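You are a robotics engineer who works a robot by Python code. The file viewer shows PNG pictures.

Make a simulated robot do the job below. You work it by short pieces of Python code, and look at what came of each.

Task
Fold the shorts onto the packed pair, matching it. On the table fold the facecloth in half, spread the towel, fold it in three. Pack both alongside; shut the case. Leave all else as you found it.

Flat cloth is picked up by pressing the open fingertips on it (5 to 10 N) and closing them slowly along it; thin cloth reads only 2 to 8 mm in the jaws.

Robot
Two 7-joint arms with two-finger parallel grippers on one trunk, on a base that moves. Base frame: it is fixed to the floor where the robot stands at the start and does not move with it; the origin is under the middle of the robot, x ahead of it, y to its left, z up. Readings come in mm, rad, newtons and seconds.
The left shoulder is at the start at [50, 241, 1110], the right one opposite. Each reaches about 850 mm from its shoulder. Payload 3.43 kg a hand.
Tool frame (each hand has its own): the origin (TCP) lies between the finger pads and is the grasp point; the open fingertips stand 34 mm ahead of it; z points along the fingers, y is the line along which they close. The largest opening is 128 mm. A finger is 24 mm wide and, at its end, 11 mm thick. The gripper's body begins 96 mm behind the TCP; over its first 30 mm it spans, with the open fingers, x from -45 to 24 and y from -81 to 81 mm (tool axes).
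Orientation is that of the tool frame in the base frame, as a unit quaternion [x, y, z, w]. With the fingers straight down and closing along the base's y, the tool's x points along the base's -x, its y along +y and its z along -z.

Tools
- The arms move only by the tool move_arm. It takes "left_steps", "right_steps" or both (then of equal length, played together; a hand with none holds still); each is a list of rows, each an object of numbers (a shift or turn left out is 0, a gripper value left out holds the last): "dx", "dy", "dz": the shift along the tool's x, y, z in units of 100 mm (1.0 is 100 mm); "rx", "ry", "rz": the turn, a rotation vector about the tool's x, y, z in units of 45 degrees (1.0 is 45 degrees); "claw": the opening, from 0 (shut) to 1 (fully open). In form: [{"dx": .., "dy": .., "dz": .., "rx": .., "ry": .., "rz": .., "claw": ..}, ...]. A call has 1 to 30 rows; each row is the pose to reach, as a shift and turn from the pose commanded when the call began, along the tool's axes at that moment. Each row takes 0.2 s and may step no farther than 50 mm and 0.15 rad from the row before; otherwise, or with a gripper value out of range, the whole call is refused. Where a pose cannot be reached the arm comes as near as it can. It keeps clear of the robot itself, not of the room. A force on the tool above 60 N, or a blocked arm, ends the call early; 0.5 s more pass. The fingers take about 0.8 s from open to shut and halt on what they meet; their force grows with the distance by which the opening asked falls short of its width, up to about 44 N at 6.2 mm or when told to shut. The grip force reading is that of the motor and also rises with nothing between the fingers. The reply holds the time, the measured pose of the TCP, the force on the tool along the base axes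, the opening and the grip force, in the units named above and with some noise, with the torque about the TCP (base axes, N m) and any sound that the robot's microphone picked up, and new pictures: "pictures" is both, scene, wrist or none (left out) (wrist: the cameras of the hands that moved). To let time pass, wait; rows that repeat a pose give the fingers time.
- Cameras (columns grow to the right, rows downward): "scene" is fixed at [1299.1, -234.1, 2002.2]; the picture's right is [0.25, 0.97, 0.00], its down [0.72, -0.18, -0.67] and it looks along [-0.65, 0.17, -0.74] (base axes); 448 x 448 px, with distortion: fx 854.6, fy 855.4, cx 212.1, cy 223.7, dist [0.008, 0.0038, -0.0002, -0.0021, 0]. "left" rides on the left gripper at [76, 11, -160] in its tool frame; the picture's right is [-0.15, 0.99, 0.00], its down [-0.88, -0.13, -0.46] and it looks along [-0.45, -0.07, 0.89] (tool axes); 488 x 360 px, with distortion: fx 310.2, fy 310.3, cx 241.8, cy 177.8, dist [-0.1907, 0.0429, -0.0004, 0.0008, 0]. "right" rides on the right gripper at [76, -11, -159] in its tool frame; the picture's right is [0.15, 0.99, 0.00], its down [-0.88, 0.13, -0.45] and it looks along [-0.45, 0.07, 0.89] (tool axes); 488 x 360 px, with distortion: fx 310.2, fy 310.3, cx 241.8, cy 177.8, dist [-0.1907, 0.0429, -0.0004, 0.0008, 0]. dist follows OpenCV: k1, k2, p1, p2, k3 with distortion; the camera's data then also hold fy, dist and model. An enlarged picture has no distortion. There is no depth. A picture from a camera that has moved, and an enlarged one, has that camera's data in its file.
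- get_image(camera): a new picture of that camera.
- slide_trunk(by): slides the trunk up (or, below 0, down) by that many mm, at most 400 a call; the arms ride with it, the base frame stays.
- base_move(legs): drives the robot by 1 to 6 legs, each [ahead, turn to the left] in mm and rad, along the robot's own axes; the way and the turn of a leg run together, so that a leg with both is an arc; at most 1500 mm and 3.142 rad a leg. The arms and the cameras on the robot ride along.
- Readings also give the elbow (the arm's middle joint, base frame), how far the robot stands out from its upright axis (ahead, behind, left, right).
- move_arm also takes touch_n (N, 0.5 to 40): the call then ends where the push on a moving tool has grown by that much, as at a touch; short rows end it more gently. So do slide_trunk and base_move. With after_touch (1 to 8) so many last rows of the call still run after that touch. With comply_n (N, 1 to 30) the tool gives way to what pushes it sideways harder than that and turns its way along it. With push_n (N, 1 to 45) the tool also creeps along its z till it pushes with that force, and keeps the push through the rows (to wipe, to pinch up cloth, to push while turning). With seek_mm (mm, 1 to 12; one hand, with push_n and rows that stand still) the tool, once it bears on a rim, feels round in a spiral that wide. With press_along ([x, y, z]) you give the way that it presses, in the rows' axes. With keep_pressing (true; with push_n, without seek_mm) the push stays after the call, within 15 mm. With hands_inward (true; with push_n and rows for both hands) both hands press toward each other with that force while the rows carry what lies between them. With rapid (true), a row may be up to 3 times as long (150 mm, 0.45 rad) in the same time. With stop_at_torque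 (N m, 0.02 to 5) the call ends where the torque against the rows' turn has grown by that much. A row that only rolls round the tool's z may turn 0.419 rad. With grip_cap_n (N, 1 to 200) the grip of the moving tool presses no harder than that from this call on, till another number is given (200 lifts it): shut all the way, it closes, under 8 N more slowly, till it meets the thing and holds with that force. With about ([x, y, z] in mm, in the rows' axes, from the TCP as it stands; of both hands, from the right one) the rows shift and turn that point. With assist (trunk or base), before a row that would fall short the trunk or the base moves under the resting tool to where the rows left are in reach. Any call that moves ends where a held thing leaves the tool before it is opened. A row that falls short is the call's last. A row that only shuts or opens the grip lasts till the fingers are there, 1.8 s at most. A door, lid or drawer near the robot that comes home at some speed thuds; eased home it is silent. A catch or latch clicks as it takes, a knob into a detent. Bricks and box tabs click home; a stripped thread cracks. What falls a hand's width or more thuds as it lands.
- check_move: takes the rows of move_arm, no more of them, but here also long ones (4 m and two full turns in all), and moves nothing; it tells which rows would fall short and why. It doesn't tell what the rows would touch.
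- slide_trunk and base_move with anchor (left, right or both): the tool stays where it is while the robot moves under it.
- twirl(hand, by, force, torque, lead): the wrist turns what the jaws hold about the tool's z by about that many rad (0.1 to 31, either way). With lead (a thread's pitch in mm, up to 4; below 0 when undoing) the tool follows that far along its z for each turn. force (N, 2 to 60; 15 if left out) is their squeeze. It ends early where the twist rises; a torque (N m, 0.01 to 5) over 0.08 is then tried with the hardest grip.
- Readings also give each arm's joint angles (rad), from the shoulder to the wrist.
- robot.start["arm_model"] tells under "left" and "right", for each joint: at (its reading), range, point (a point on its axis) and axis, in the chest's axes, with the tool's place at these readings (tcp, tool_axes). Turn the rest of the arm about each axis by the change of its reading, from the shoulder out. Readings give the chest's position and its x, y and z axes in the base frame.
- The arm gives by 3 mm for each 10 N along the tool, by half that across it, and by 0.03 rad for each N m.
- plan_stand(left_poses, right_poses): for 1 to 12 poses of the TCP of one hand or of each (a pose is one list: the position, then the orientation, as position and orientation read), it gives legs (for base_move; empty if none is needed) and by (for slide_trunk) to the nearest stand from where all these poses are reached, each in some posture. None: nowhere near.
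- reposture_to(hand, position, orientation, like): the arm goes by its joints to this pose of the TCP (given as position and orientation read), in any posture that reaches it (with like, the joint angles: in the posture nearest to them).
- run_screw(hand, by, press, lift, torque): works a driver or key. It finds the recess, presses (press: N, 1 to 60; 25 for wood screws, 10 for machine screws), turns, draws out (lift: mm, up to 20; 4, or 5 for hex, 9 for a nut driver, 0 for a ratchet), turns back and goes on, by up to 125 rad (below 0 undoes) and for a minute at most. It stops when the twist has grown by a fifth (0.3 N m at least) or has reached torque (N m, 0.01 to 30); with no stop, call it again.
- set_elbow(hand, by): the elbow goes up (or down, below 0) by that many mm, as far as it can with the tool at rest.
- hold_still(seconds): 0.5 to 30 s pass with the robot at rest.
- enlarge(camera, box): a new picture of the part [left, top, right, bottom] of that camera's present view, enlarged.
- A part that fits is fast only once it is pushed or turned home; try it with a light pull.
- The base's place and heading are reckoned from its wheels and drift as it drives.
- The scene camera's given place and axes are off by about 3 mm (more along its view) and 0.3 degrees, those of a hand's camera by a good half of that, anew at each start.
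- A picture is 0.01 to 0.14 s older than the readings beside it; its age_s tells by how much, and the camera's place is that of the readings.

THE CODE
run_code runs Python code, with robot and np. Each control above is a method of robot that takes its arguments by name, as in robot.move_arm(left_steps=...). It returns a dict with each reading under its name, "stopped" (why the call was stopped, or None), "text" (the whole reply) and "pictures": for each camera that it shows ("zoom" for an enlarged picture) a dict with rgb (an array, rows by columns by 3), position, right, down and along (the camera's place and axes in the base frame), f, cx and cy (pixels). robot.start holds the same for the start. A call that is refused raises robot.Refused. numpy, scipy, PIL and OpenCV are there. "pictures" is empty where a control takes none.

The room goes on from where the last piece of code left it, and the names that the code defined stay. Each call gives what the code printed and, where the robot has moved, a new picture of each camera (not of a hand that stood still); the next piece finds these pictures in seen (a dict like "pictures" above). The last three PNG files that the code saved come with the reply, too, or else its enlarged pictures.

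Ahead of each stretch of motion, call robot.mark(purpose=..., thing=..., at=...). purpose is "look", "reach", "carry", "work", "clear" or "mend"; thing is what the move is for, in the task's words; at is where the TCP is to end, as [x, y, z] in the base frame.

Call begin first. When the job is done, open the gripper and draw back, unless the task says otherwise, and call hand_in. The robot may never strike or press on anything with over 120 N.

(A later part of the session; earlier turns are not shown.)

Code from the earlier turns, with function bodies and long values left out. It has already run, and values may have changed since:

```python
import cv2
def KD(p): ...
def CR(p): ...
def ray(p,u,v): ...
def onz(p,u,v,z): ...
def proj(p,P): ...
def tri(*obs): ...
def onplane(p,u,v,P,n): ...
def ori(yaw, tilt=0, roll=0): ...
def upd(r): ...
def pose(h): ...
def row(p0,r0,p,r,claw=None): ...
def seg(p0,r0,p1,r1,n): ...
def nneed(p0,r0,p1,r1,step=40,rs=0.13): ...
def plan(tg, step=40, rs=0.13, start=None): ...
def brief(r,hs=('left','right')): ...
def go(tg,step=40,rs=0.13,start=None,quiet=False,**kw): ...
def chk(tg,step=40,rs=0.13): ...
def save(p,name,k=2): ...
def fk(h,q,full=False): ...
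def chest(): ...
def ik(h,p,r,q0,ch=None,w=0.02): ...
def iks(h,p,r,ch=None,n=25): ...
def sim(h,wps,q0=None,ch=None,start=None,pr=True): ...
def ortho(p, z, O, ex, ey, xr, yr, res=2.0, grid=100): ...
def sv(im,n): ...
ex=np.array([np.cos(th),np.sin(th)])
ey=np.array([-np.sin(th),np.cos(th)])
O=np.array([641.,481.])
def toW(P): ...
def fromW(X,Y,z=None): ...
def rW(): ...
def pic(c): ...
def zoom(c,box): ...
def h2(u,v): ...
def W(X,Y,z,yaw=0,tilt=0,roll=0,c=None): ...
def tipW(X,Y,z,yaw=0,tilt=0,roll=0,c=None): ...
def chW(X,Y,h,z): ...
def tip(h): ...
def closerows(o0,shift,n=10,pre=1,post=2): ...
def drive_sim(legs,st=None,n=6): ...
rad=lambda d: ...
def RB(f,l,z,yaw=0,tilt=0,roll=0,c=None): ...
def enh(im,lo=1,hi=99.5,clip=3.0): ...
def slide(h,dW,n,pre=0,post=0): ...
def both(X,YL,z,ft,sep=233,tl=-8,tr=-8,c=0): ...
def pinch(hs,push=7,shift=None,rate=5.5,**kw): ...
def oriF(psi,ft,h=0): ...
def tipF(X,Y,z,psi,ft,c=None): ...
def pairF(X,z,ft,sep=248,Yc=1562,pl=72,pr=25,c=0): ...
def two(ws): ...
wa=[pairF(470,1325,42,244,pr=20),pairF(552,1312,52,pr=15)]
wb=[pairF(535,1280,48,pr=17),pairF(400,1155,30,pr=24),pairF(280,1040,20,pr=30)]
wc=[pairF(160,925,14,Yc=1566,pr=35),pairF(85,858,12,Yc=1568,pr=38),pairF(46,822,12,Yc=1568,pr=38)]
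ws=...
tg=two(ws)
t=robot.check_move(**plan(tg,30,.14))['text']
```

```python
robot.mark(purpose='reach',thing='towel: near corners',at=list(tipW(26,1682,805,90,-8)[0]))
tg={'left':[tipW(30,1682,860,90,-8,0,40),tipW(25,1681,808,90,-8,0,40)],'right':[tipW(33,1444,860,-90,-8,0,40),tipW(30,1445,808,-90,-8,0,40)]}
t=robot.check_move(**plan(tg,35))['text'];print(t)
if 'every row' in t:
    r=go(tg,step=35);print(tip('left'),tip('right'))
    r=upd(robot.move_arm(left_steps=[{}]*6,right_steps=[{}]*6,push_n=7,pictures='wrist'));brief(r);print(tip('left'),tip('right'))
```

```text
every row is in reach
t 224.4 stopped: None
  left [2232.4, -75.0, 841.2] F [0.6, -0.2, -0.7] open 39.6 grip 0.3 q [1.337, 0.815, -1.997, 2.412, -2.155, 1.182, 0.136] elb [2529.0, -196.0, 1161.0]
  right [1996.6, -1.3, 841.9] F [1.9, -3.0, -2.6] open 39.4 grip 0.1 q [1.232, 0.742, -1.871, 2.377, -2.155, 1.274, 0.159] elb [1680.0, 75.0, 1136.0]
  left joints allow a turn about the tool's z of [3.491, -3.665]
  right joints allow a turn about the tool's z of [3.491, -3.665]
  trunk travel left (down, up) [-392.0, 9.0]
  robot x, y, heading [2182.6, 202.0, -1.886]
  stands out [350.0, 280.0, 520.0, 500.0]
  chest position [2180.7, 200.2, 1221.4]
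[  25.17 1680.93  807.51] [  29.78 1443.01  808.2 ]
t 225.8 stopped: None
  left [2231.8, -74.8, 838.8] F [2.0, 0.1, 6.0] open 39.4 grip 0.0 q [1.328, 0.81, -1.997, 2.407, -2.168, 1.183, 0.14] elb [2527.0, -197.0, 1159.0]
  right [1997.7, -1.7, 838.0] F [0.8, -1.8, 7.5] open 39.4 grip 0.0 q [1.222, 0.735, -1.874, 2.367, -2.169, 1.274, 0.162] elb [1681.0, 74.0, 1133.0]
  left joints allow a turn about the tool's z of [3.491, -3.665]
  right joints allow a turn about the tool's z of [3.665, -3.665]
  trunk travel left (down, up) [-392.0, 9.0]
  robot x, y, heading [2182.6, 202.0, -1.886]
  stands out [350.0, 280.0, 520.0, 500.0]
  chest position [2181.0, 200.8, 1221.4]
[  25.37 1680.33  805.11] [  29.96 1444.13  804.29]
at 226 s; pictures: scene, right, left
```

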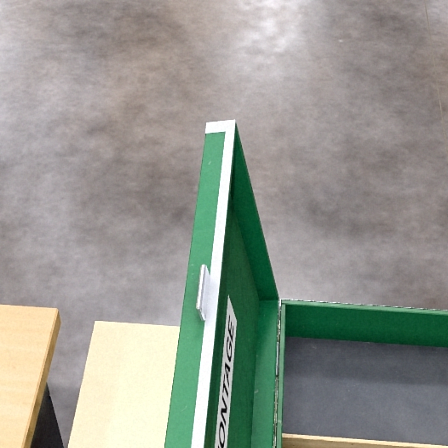

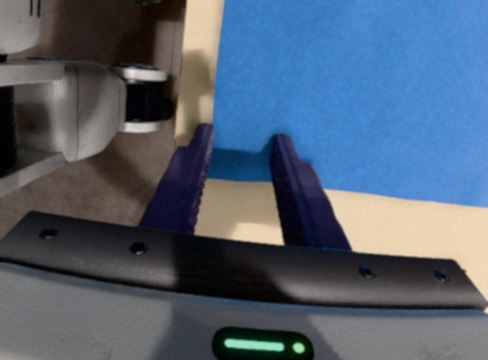

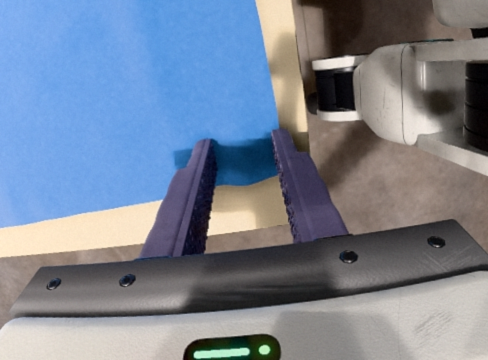

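```python
robot.mark(purpose='work',thing='towel: fold the near third over',at=list(tipW(230,1685,825,90,-8,25)[0]))
r=pinch(['left','right'])
sv(np.hstack([zoom('left',[150,70,350,220])['rgb'],zoom('right',[150,70,350,220])['rgb']]),'a')
if min(r['left_opening'],r['right_opening'])>1.5:
    ws=[both(28,1681,860,0,237),both(32,1682,975,0,237)]
    t=robot.check_move(**plan(two(ws),20))['text'];print(t)
    if 'every row' in t:
        r=go(two(ws),step=20,pictures='wrist');print(tip('left'),tip('right'))
        L26,R26=r['pictures']['left'],r['pictures']['right']
        sv(np.hstack([enh(ortho(p,804,O,ex,ey,(-50,600),(1300,1800),1,50)) for p in(L26,R26)]),'c')
```

```text
None [('left', 4.1, 43.9, array([  26.9, 1679.9,  805.1])), ('right', 4.1, 44.4, array([  32.1, 1445.1,  804.4]))]
left hand would fall short: row 5, 6, 7, 8, 9 (row 5: joint 4 at its end (1 is at the shoulder); short by 20.0 mm and 0.0 rad; the last pose is in reach with the trunk moved by -50.0 mm; with assist the robot looks for a place from which the rows are in reach)
at 230 s; pictures: scene, right, left, a.png
```

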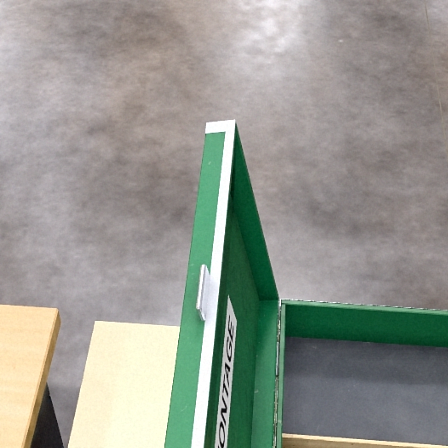

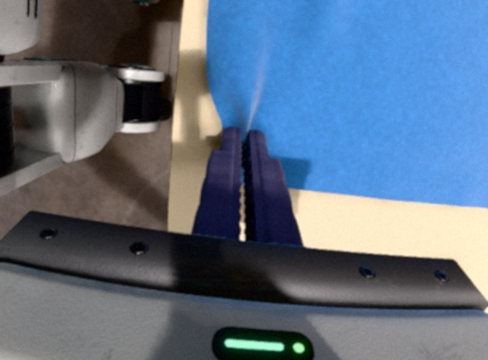

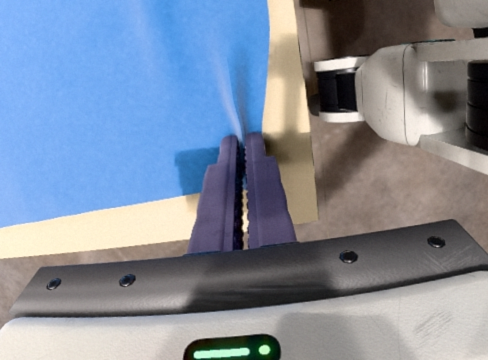

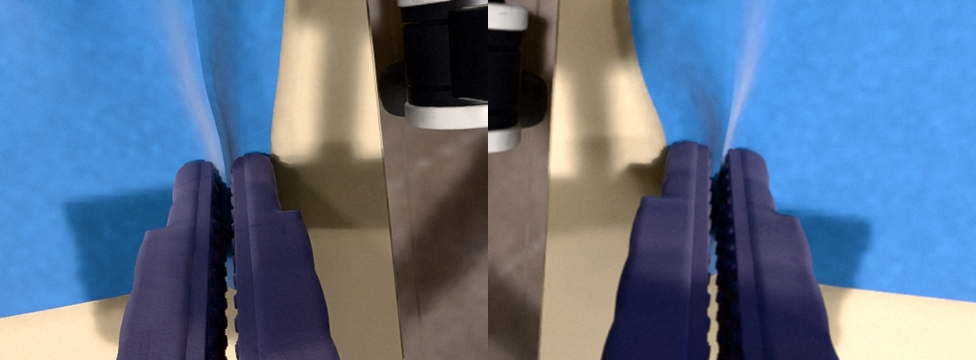

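```python
ws=[both(28,1681,860,-6,236),both(32,1682,970,-16,236)]
t=robot.check_move(**plan(two(ws),20))['text'];print(t)
if 'every row' in t:
    r=go(two(ws),step=20,pictures='wrist');print(tip('left'),tip('right'))
    L26,R26=r['pictures']['left'],r['pictures']['right']
    sv(np.hstack([enh(ortho(p,804,O,ex,ey,(-50,600),(1300,1800),1,50)) for p in(L26,R26)]),'c')
```

```text
every row is in reach
t 232.7 stopped: None
  left [2228.9, -90.5, 1000.0] F [-0.3, 0.1, -0.7] open 4.1 grip 44.5 q [1.676, 0.864, -1.67, 2.304, -1.232, 1.41, -0.145] elb [2539.0, -197.0, 1242.0]
  right [1994.4, -13.0, 998.8] F [0.7, -1.8, -0.7] open 3.9 grip 44.1 q [1.545, 0.77, -1.534, 2.272, -1.279, 1.47, -0.054] elb [1671.0, 66.0, 1215.0]
  left joints allow a turn about the tool's z of [2.793, -3.491]
  right joints allow a turn about the tool's z of [3.142, -2.967]
  trunk travel left (down, up) [-392.0, 9.0]
  robot x, y, heading [2182.6, 202.0, -1.886]
  stands out [370.0, 280.0, 520.0, 500.0]
  chest position [2180.8, 200.1, 1220.8]
[  31.76 1682.26  967.66] [  31.99 1445.01  966.54]
at 233 s; pictures: scene, right, left, c.png
```

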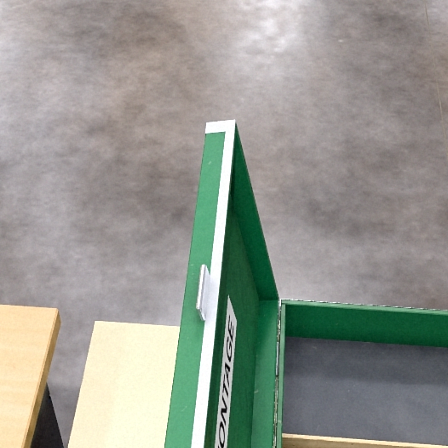

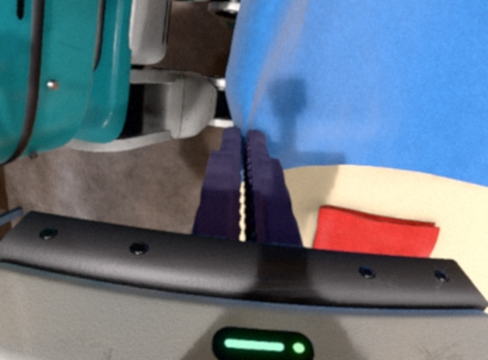

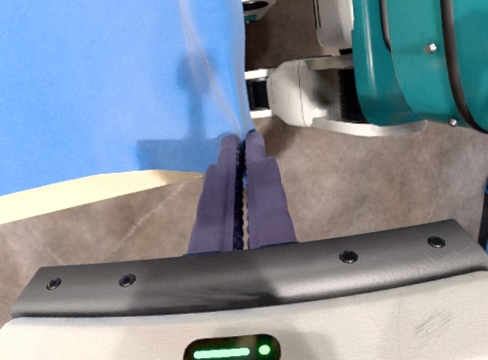

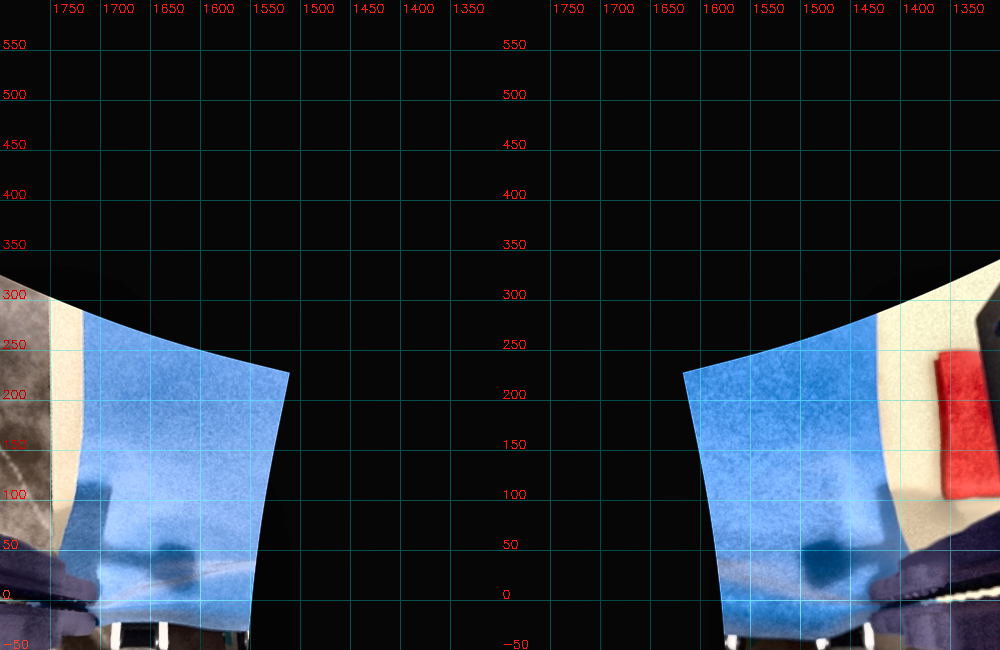

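```python
ws=[both(105,1686,935,4,236)]
r=go(two(ws),step=20,rs=.1,pictures='wrist');print(tip('left'),tip('right'))
L26,R26=r['pictures']['left'],r['pictures']['right']
sv(np.hstack([enh(ortho(p,804,O,ex,ey,(-50,600),(1300,1800),1,50)) for p in(L26,R26)]),'c')
```

```text
t 234.4 stopped: None
  left [2212.5, -149.8, 968.2] F [0.2, -0.2, -0.7] open 4.1 grip 44.0 q [1.665, 0.878, -1.751, 2.368, -1.66, 1.311, -0.082] elb [2542.0, -195.0, 1237.0]
  right [1980.1, -72.6, 968.0] F [1.3, -1.1, -1.7] open 3.9 grip 44.0 q [1.529, 0.752, -1.607, 2.33, -1.702, 1.405, 0.014] elb [1674.0, 62.0, 1210.0]
  left joints allow a turn about the tool's z of [2.793, -2.967]
  right joints allow a turn about the tool's z of [2.967, -2.967]
  trunk travel left (down, up) [-392.0, 9.0]
  robot x, y, heading [2182.6, 202.0, -1.886]
  stands out [380.0, 280.0, 530.0, 500.0]
  chest position [2180.7, 200.1, 1220.9]
[ 104.68 1685.67  934.58] [ 104.71 1450.19  934.41]
at 235 s; pictures: scene, right, left, c.png
```

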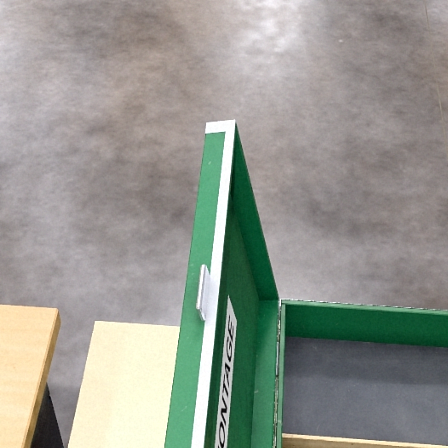

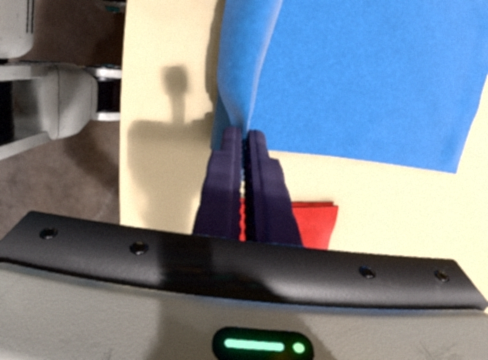

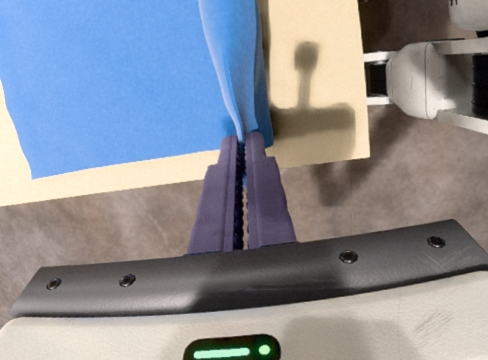

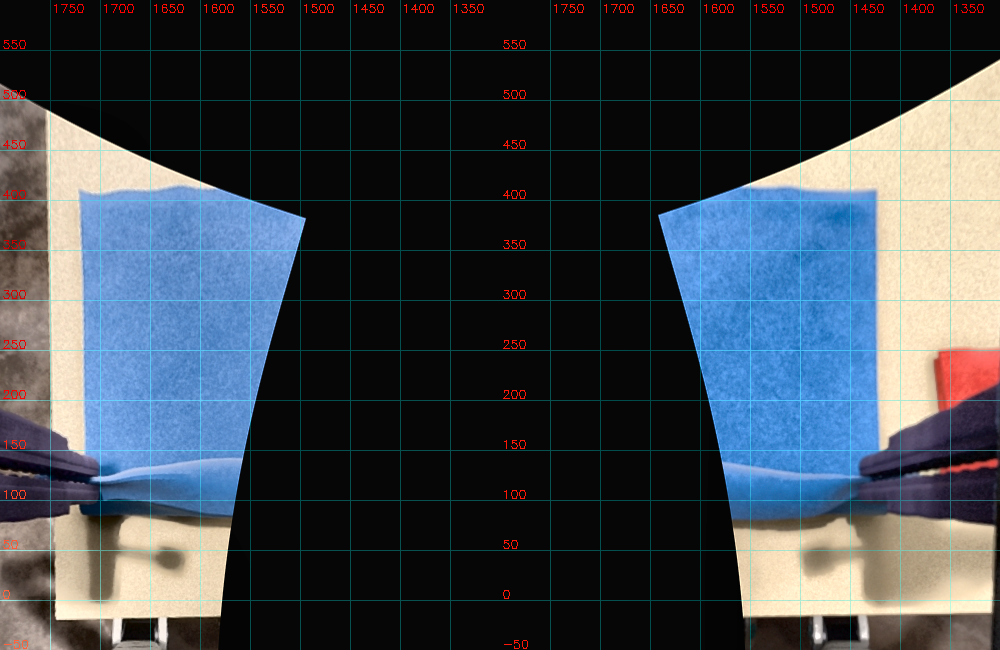

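```python
ws=[both(150,1687,900,-12,236),both(182,1687,855,-24,236),both(199,1687,820,-32,236)]
ws2=[both(203,1687,819,-32,236,c=16),both(212,1687,822,-30,236,c=30),both(228,1687,828,-26,236,c=38),both(250,1688,850,-18,238,c=40),both(330,1694,920,-4,244,c=40)]
t=robot.check_move(**plan(two(ws+ws2),30))['text'];print(t)
if 'every row' in t:
    r=go(two(ws),step=18,rs=.11);print(tip('left'),tip('right'))
    robot.mark(purpose='reach',thing='towel: far corners',at=list(tipW(385,1698,805,90,-8)[0]))
    r=go(two(ws2),step=25,pictures='wrist');print(tip('left'),tip('right'))
    L27,R27=r['pictures']['left'],r['pictures']['right']
    sv(np.hstack([enh(ortho(p,804,O,ex,ey,(0,500),(1350,1800),.8,50)) for p in(L27,R27)]),'c')
```

```text
every row is in reach
t 238.2 stopped: None
  left [2177.2, -259.1, 848.1] F [0.0, 0.4, 1.6] open 4.1 grip 44.4 q [1.335, 0.401, -1.754, 1.087, -1.18, 1.569, -0.899] elb [2403.0, -225.0, 1149.0]
  right [1943.1, -181.7, 848.2] F [1.1, -1.0, 2.4] open 3.7 grip 43.8 q [1.271, 0.332, -1.627, 1.056, -1.272, 1.613, -0.829] elb [1769.0, -18.0, 1131.0]
  left joints allow a turn about the tool's z of [2.094, -4.189]
  right joints allow a turn about the tool's z of [4.014, -2.094]
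  trunk travel left (down, up) [-392.0, 9.0]
  robot x, y, heading [2182.6, 202.0, -1.886]
  stands out [620.0, 280.0, 410.0, 390.0]
  chest position [2180.8, 200.3, 1220.9]
[ 199.77 1686.56  819.39] [ 200.25 1449.47  819.48]
t 241.5 stopped: None
  left [2148.4, -370.3, 953.3] F [-0.8, -0.3, -1.3] open 41.0 grip 0.1 q [1.59, 0.469, -1.723, 1.208, -1.349, 1.41, -0.86] elb [2422.0, -232.0, 1223.0]
  right [1907.6, -290.5, 952.9] F [-0.8, 0.0, -1.2] open 40.6 grip 0.1 q [1.52, 0.377, -1.602, 1.168, -1.443, 1.468, -0.78] elb [1753.0, -23.0, 1206.0]
  left joints allow a turn about the tool's z of [2.094, -4.014]
  right joints allow a turn about the tool's z of [3.84, -2.094]
  trunk travel left (down, up) [-392.0, 9.0]
  robot x, y, heading [2182.6, 202.0, -1.886]
  stands out [630.0, 280.0, 430.0, 400.0]
  chest position [2180.8, 200.2, 1220.9]
[ 329.42 1694.44  919.71] [ 329.62 1449.9   919.31]
at 241 s; pictures: scene, right, left, c.png
```

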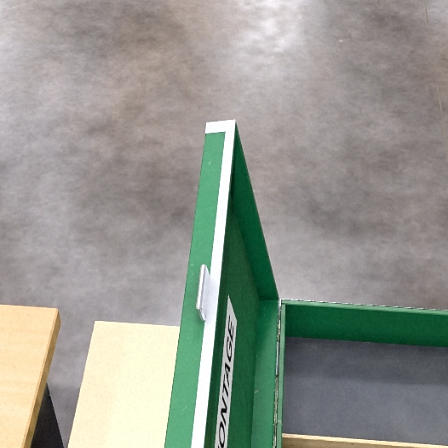

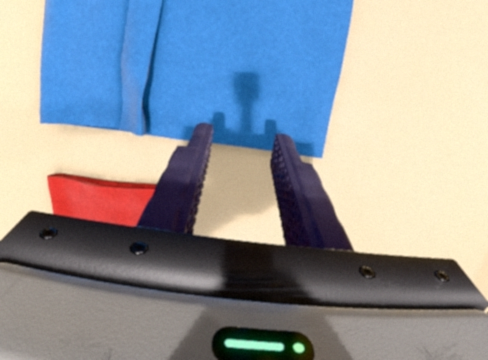

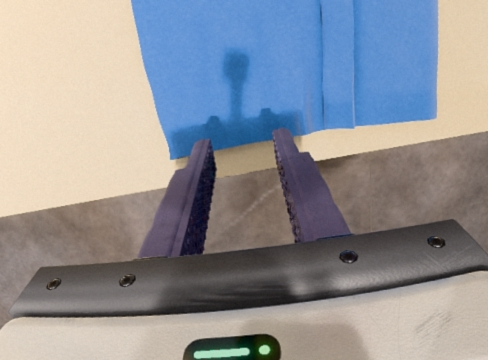

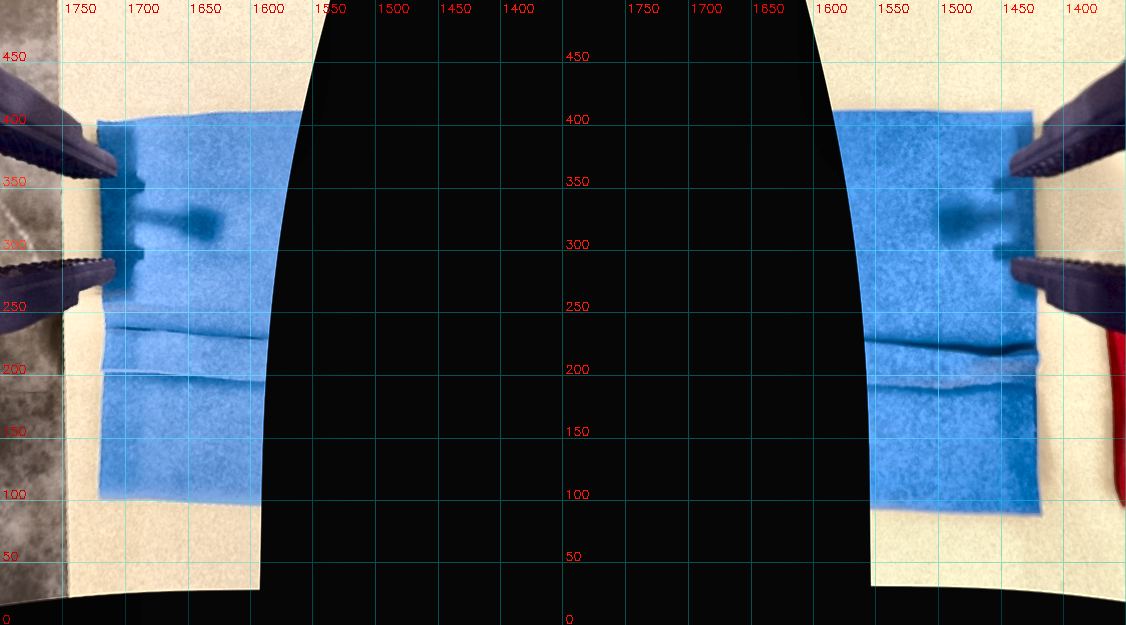

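```python
Za=zoom('left',[290,40,400,140]);Zb=zoom('right',[85,55,195,145])
sv(cv2.resize(enh(Za['rgb']),None,fx=2,fy=2,interpolation=cv2.INTER_CUBIC),'a');sv(cv2.resize(enh(Zb['rgb']),None,fx=2,fy=2,interpolation=cv2.INTER_CUBIC),'b')
```

```text
at 241 s; pictures: a.png, b.png
```

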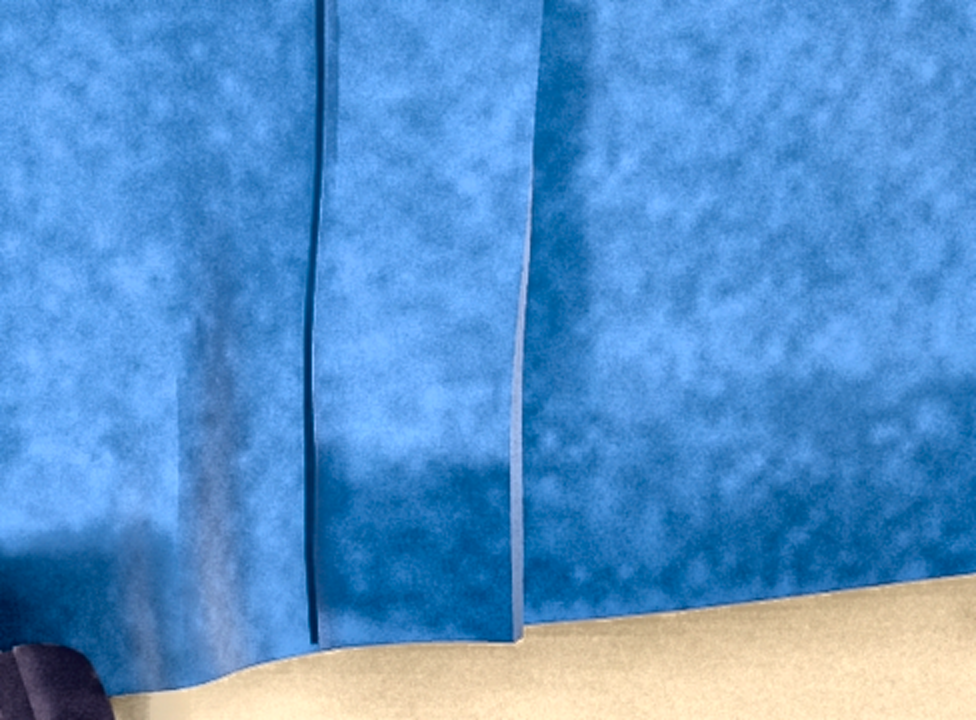

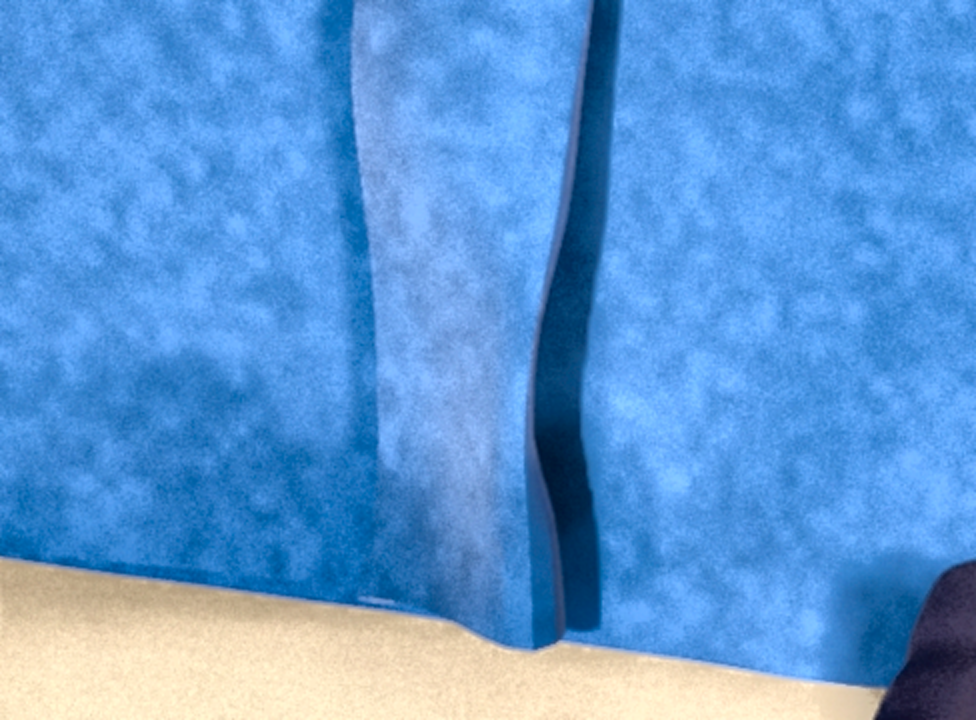

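```python
Za=zoom('left',[310,100,370,145]);Zb=zoom('right',[110,105,170,150])
sv(cv2.resize(enh(Za['rgb'],clip=2),None,fx=2,fy=2,interpolation=cv2.INTER_CUBIC),'a');sv(cv2.resize(enh(Zb['rgb'],clip=2),None,fx=2,fy=2,interpolation=cv2.INTER_CUBIC),'b')
Zc=zoom('left',[300,0,380,60]);Zd=zoom('right',[105,0,185,60])
sv(np.hstack([enh(Zc['rgb'],clip=2),enh(Zd['rgb'],clip=2)]),'c')
```

```text
at 241 s; pictures: a.png, b.png, c.png
```

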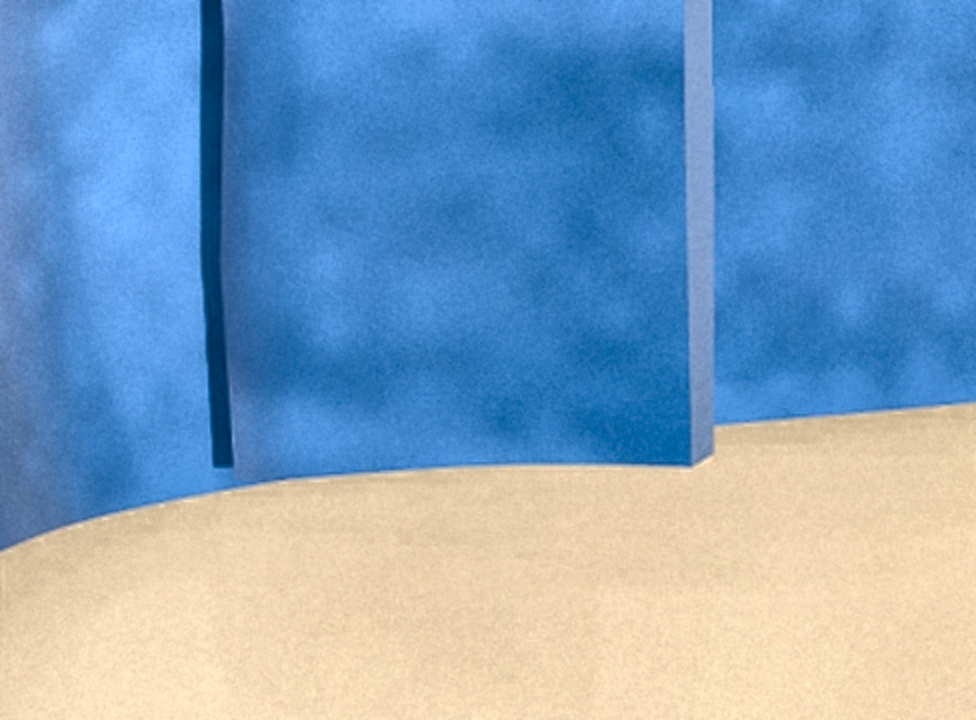

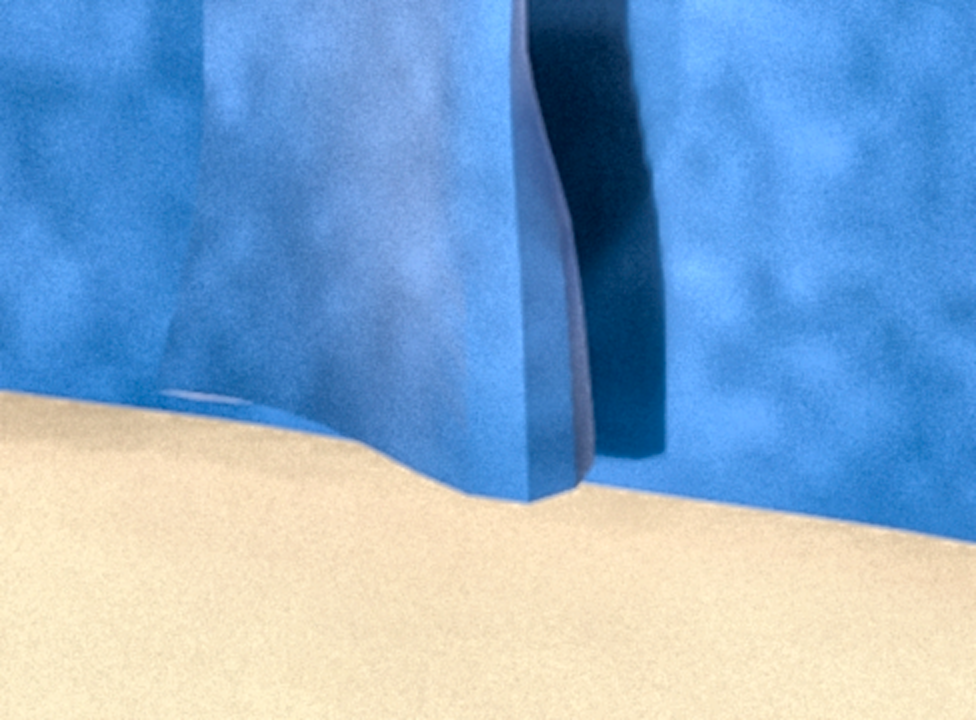

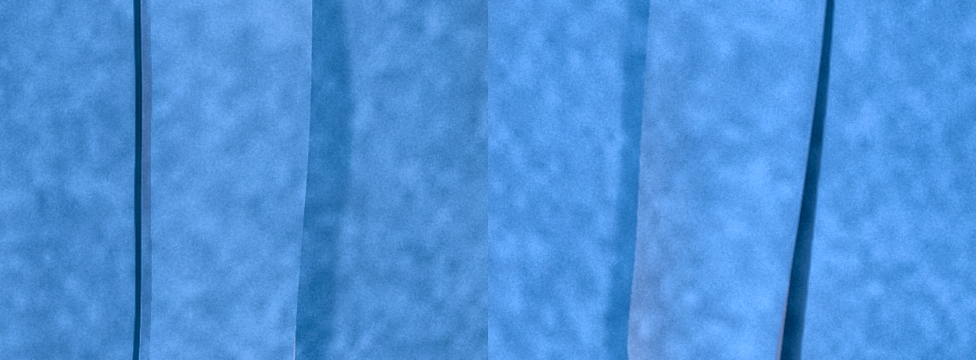

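```python
def bz(X,YL,zl,zr,sep,ft=0,tl=-10,c=40,dXr=0): return tipW(X,YL,zl,90,tl,-ft,c),tipW(X+dXr,YL-sep,zr,-90,tl,ft,c)
robot.mark(purpose='mend',thing='towel: unfold the doubled-back edge of the flap',at=list(bz(235,1668,811,810,196)[0][0]))
ws=[bz(170,1670,850,850,200,dXr=-10),bz(150,1668,814,813,196,dXr=-12),bz(156,1668,810.8,810,196,dXr=-12)]
ws2=[bz(232,1668,810.8,810,196,dXr=-12)]
t=robot.check_move(**plan(two(ws+ws2),30))['text'];print(t)
if 'every row' in t:
    r=go(two(ws),step=30);print(tip('left'),tip('right'))
    r=go(two(ws2),step=9,pictures='wrist');print(tip('left'),tip('right'))
    L28,R28=r['pictures']['left'],r['pictures']['right']
    sv(np.hstack([enh(ortho(p,806,O,ex,ey,(0,500),(1350,1800),.8,50)) for p in(L28,R28)]),'c')
```

```text
every row is in reach
t 244.3 stopped: None
  left [2179.0, -195.5, 844.7] F [0.9, -0.9, 1.2] open 37.9 grip 0.4 q [1.428, 0.728, -1.894, 1.988, -1.794, 1.066, -0.271] elb [2501.0, -212.0, 1180.0]
  right [1987.4, -119.2, 843.5] F [1.7, -1.7, -0.1] open 39.6 grip 0.0 q [1.323, 0.635, -1.784, 1.995, -1.881, 1.159, -0.155] elb [1697.0, 41.0, 1153.0]
  left joints allow a turn about the tool's z of [2.793, -3.316]
  right joints allow a turn about the tool's z of [3.316, -2.967]
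  trunk travel left (down, up) [-392.0, 9.0]
  robot x, y, heading [2182.6, 202.0, -1.886]
  stands out [440.0, 280.0, 500.0, 470.0]
  chest position [2180.8, 200.2, 1221.0]
[ 156.26 1666.84  811.25] [ 144.51 1472.99  810.03]
t 246.9 stopped: None
  left [2156.4, -267.5, 845.1] F [1.1, 0.2, 0.3] open 38.9 grip 0.0 q [1.442, 0.628, -1.857, 1.7, -1.646, 1.07, -0.492] elb [2472.0, -221.0, 1181.0]
  right [1962.5, -190.3, 843.5] F [2.2, -0.4, 0.9] open 39.8 grip 0.1 q [1.335, 0.56, -1.728, 1.709, -1.744, 1.159, -0.396] elb [1713.0, 23.0, 1154.0]
  left joints allow a turn about the tool's z of [2.443, -3.491]
  right joints allow a turn about the tool's z of [3.491, -2.618]
  trunk travel left (down, up) [-392.0, 9.0]
  robot x, y, heading [2182.6, 202.0, -1.886]
  stands out [520.0, 280.0, 480.0, 450.0]
  chest position [2180.9, 200.3, 1220.8]
[ 232.1  1668.32  811.61] [ 219.84 1471.81  810.03]
at 247 s; pictures: scene, right, left, c.png
```

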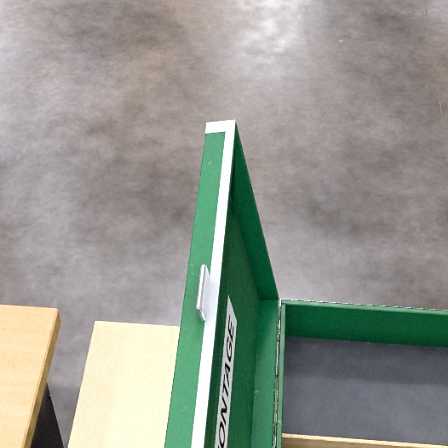

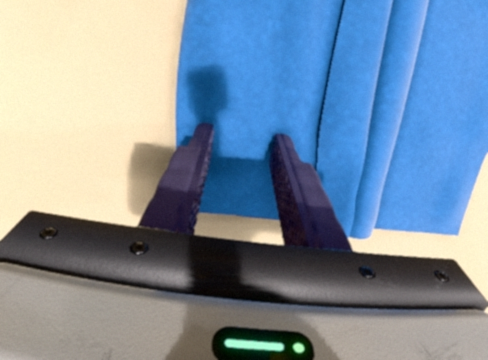

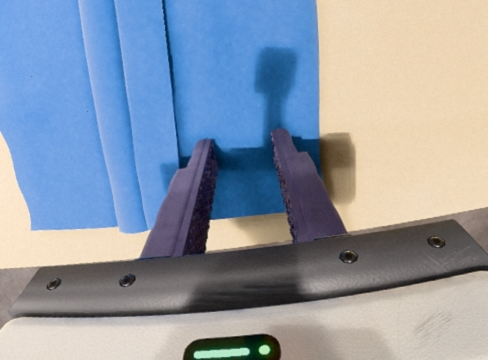

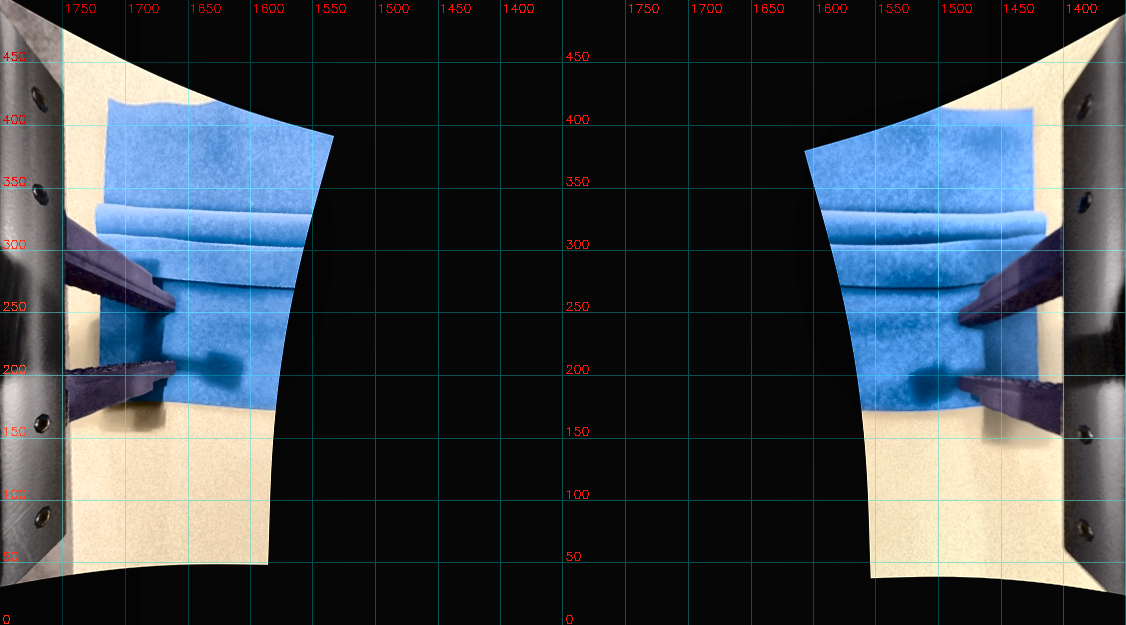

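```python
ws=[bz(226,1668,810,809,196,dXr=-12),bz(140,1668,810,809,196,dXr=-8)]
r=go(two(ws),step=12,pictures='wrist');print(tip('left'),tip('right'))
L28,R28=r['pictures']['left'],r['pictures']['right']
sv(np.hstack([enh(ortho(p,808,O,ex,ey,(0,500),(1350,1800),.8,50)) for p in(L28,R28)]),'c')
r=upd(robot.hold_still(seconds=0.5));print(r['left_ft_force'],r['right_ft_force'])
```

```text
t 249.2 stopped: None
  left [2185.7, -180.1, 843.7] F [-0.5, -1.0, 1.8] open 38.9 grip 0.1 q [1.422, 0.747, -1.906, 2.051, -1.843, 1.07, -0.211] elb [2507.0, -209.0, 1179.0]
  right [1990.4, -107.5, 842.4] F [0.6, -2.2, 3.0] open 39.8 grip 0.2 q [1.316, 0.642, -1.794, 2.04, -1.92, 1.166, -0.103] elb [1696.0, 44.0, 1151.0]
  left joints allow a turn about the tool's z of [2.793, -3.316]
  right joints allow a turn about the tool's z of [3.665, -2.967]
  trunk travel left (down, up) [-392.0, 9.0]
  robot x, y, heading [2182.6, 202.0, -1.886]
  stands out [420.0, 280.0, 500.0, 480.0]
  chest position [2180.8, 200.3, 1220.9]
[ 139.67 1668.43  810.23] [ 132.71 1471.98  808.9 ]
[-0.4, -0.9, 1.8] [0.4, -2.2, 3.1]
at 250 s; pictures: scene, right, left, c.png
```

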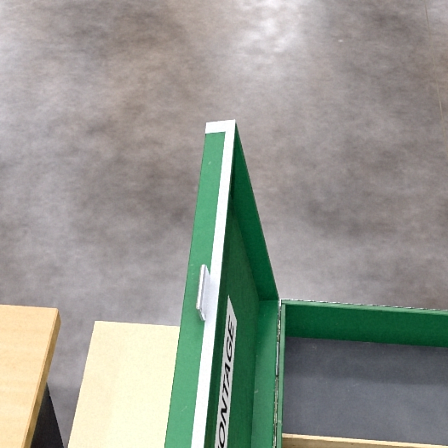

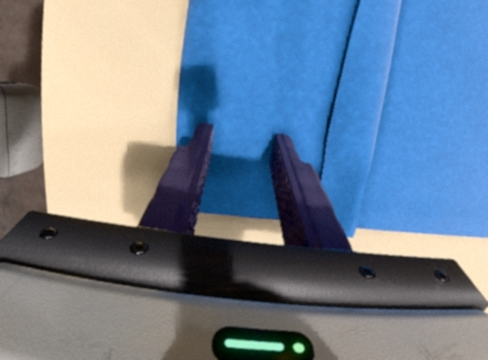

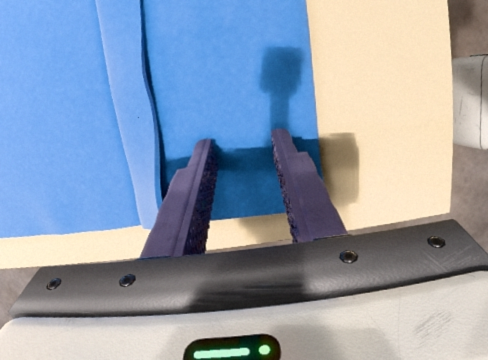

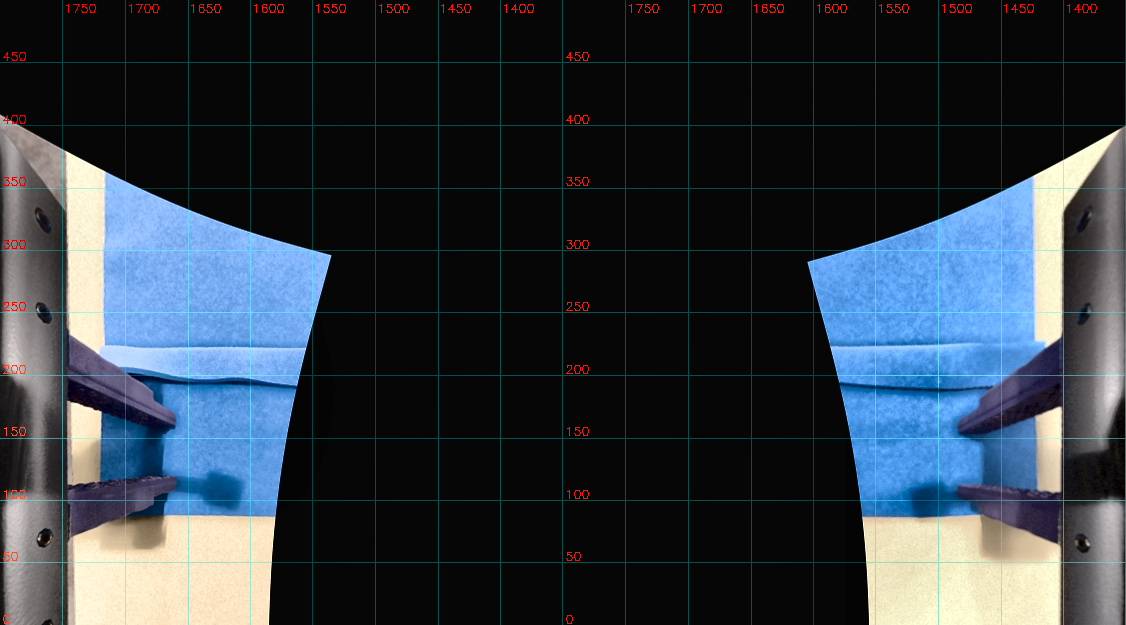

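```python
def scoop(o,ft,XL=120.3,XR=112.8,zl=809.8,zr=808.6):
    a=np.radians(ft);d=o/2
    return tipW(XL+d*np.cos(a),1668,zl+d*np.sin(a)+0.7*ft/4,90,-10,-ft,o),tipW(XR+d*np.cos(a),1472,zr+d*np.sin(a)+0.7*ft/4,-90,-10,ft,o)
ws=[scoop(39,2),scoop(39,4)]+[scoop(o,4) for o in np.arange(45,118,6)]
r=go(two(ws),pictures='wrist');print(tip('left'),tip('right'))
L29,R29=r['pictures']['left'],r['pictures']['right']
sv(np.hstack([enh(ortho(p,808,O,ex,ey,(0,500),(1350,1800),.8,50)) for p in(L29,R29)]),'c')
```

```text
t 253.1 stopped: None
  left [2173.7, -214.3, 847.8] F [-0.2, 0.6, 0.4] open 117.1 grip 0.4 q [1.452, 0.719, -1.915, 1.984, -1.866, 1.042, -0.239] elb [2499.0, -213.0, 1186.0]
  right [1978.8, -140.9, 846.7] F [1.8, 0.9, 0.5] open 116.6 grip 0.0 q [1.33, 0.634, -1.777, 1.97, -1.93, 1.147, -0.168] elb [1697.0, 41.0, 1155.0]
  left joints allow a turn about the tool's z of [2.793, -3.316]
  right joints allow a turn about the tool's z of [3.316, -2.967]
  trunk travel left (down, up) [-392.0, 9.0]
  robot x, y, heading [2182.6, 202.0, -1.886]
  stands out [470.0, 280.0, 500.0, 470.0]
  chest position [2180.8, 200.2, 1221.9]
[ 178.4  1667.96  814.4 ] [ 170.   1471.69  813.3 ]
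at 253 s; pictures: scene, right, left, c.png
```

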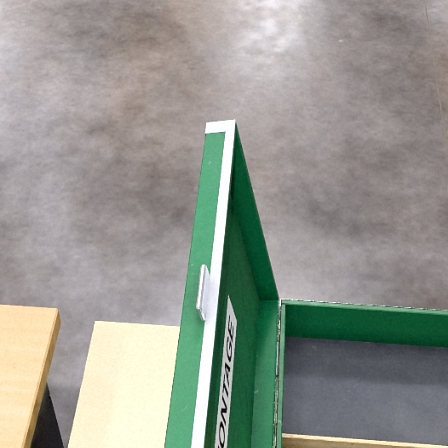

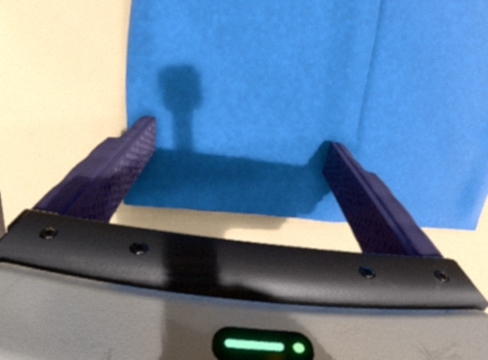

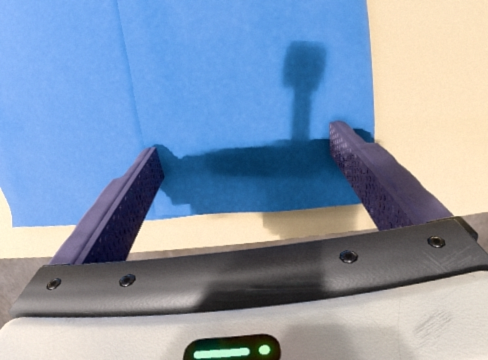

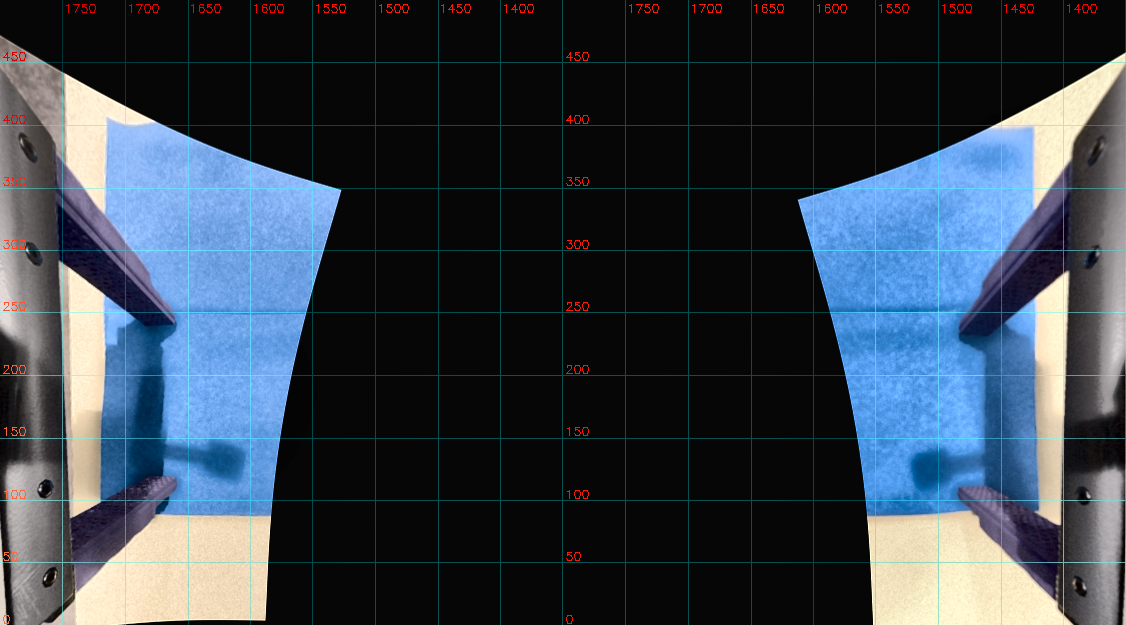

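```python
robot.mark(purpose='reach',thing='towel: far corners',at=list(tipW(388,1694,805,90,-8)[0]))
ws=[bz(180,1668,835,835,196,4,c=100),bz(290,1685,880,880,230,0,-8,c=50),bz(375,1694,860,860,246,0,-8,c=32)]
t=robot.check_move(**plan(two(ws+[bz(390,1694,803,803,246,0,-8,c=32)]),30))['text'];print(t)
if 'every row' in t:
    r=go(two(ws),step=30,pictures='wrist');print(tip('left'),tip('right'))
    L30,R30=r['pictures']['left'],r['pictures']['right']
    sv(np.hstack([enh(ortho(L30,804,O,ex,ey,(200,460),(1560,1780),.4,20)),enh(ortho(R30,804,O,ex,ey,(200,460),(1370,1590),.4,20))]),'c')
```

```text
every row is in reach
t 256.1 stopped: None
  left [2133.8, -412.0, 893.3] F [1.1, 0.1, 0.4] open 31.6 grip 0.1 q [1.47, 0.361, -1.723, 0.97, -1.421, 1.286, -0.998] elb [2389.0, -232.0, 1189.0]
  right [1892.2, -331.7, 894.3] F [1.0, -0.9, -1.8] open 32.0 grip 0.1 q [1.424, 0.281, -1.623, 0.942, -1.52, 1.326, -0.923] elb [1779.0, -36.0, 1176.0]
  left joints allow a turn about the tool's z of [1.92, -4.014]
  right joints allow a turn about the tool's z of [3.84, -2.094]
  trunk travel left (down, up) [-392.0, 9.0]
  robot x, y, heading [2182.6, 202.0, -1.886]
  stands out [660.0, 280.0, 400.0, 370.0]
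  chest position [2180.8, 200.1, 1221.6]
[ 376.08 1693.54  859.64] [ 376.34 1448.46  860.63]
at 256 s; pictures: scene, right, left, c.png
```

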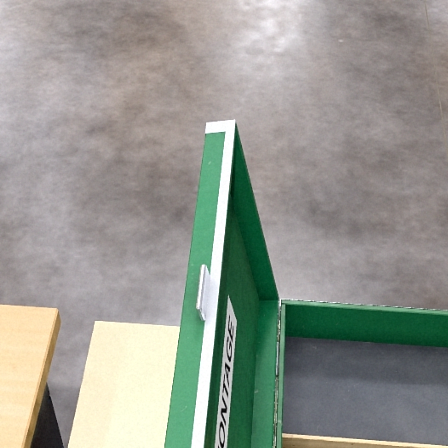

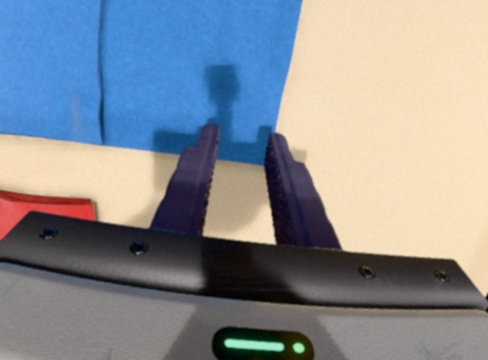

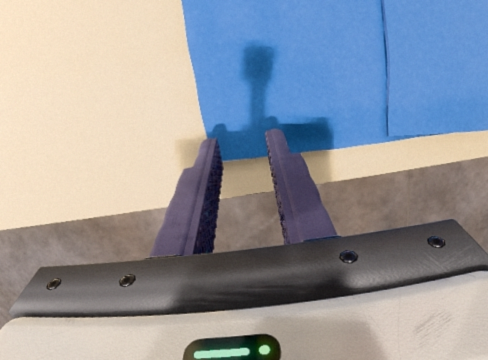

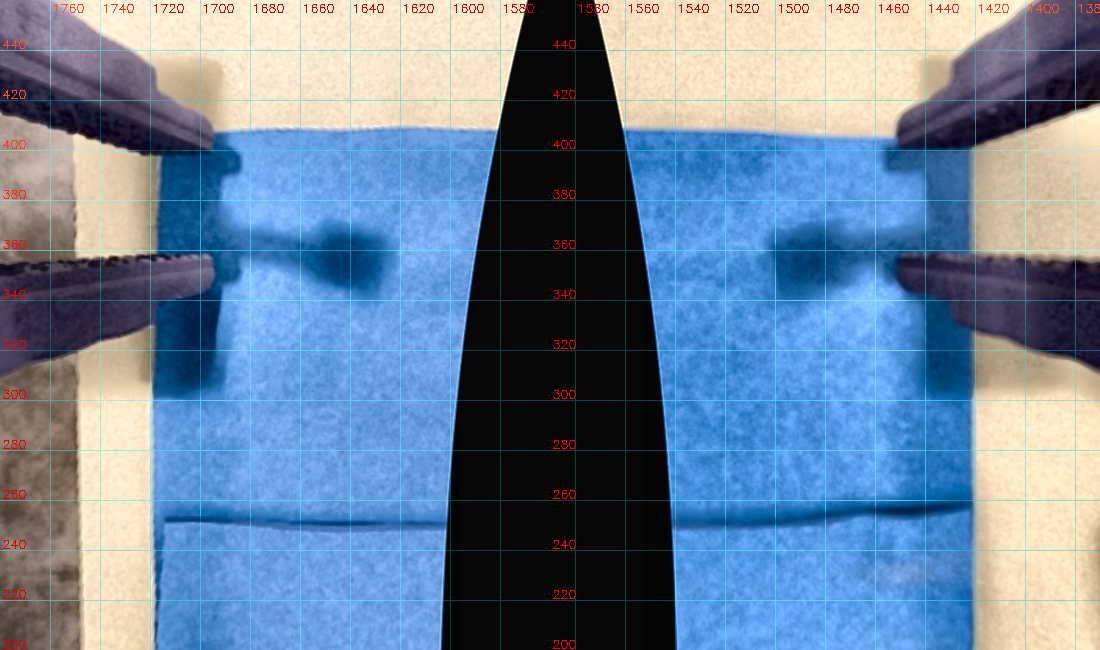

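```python
tg={'left':[tipW(389,1693,825,90,-8,0,31),tipW(389,1693,809,90,-8,0,31)],'right':[tipW(387,1446,825,-90,-8,0,31),tipW(387,1446,808,-90,-8,0,31)]}
r=go(tg,step=25,quiet=True)
r=upd(robot.move_arm(left_steps=[{}]*5,right_steps=[{}]*5,push_n=7));print(tip('left'),tip('right'),r['left_ft_force'],r['right_ft_force'])
robot.mark(purpose='work',thing='towel: fold the far third over',at=list(tipW(130,1693,825,90,-8,-10)[0]))
r=pinch(['left','right'],shift={'left':14,'right':-14},rate=4.5)
sv(np.hstack([zoom('left',[150,70,350,220])['rgb'],zoom('right',[150,70,350,220])['rgb']]),'a')
```

```text
[ 389.03 1692.3   805.  ] [ 387.4  1446.58  804.32] [2.1, 1.6, 7.2] [-0.1, -0.1, 8.2]
None [('left', 0.7, 1.4, array([ 377.4, 1690.9,  805.3])), ('right', 0.7, 1.1, array([ 374.7, 1447.9,  804.8]))]
at 261 s; pictures: scene, right, left, a.png
```

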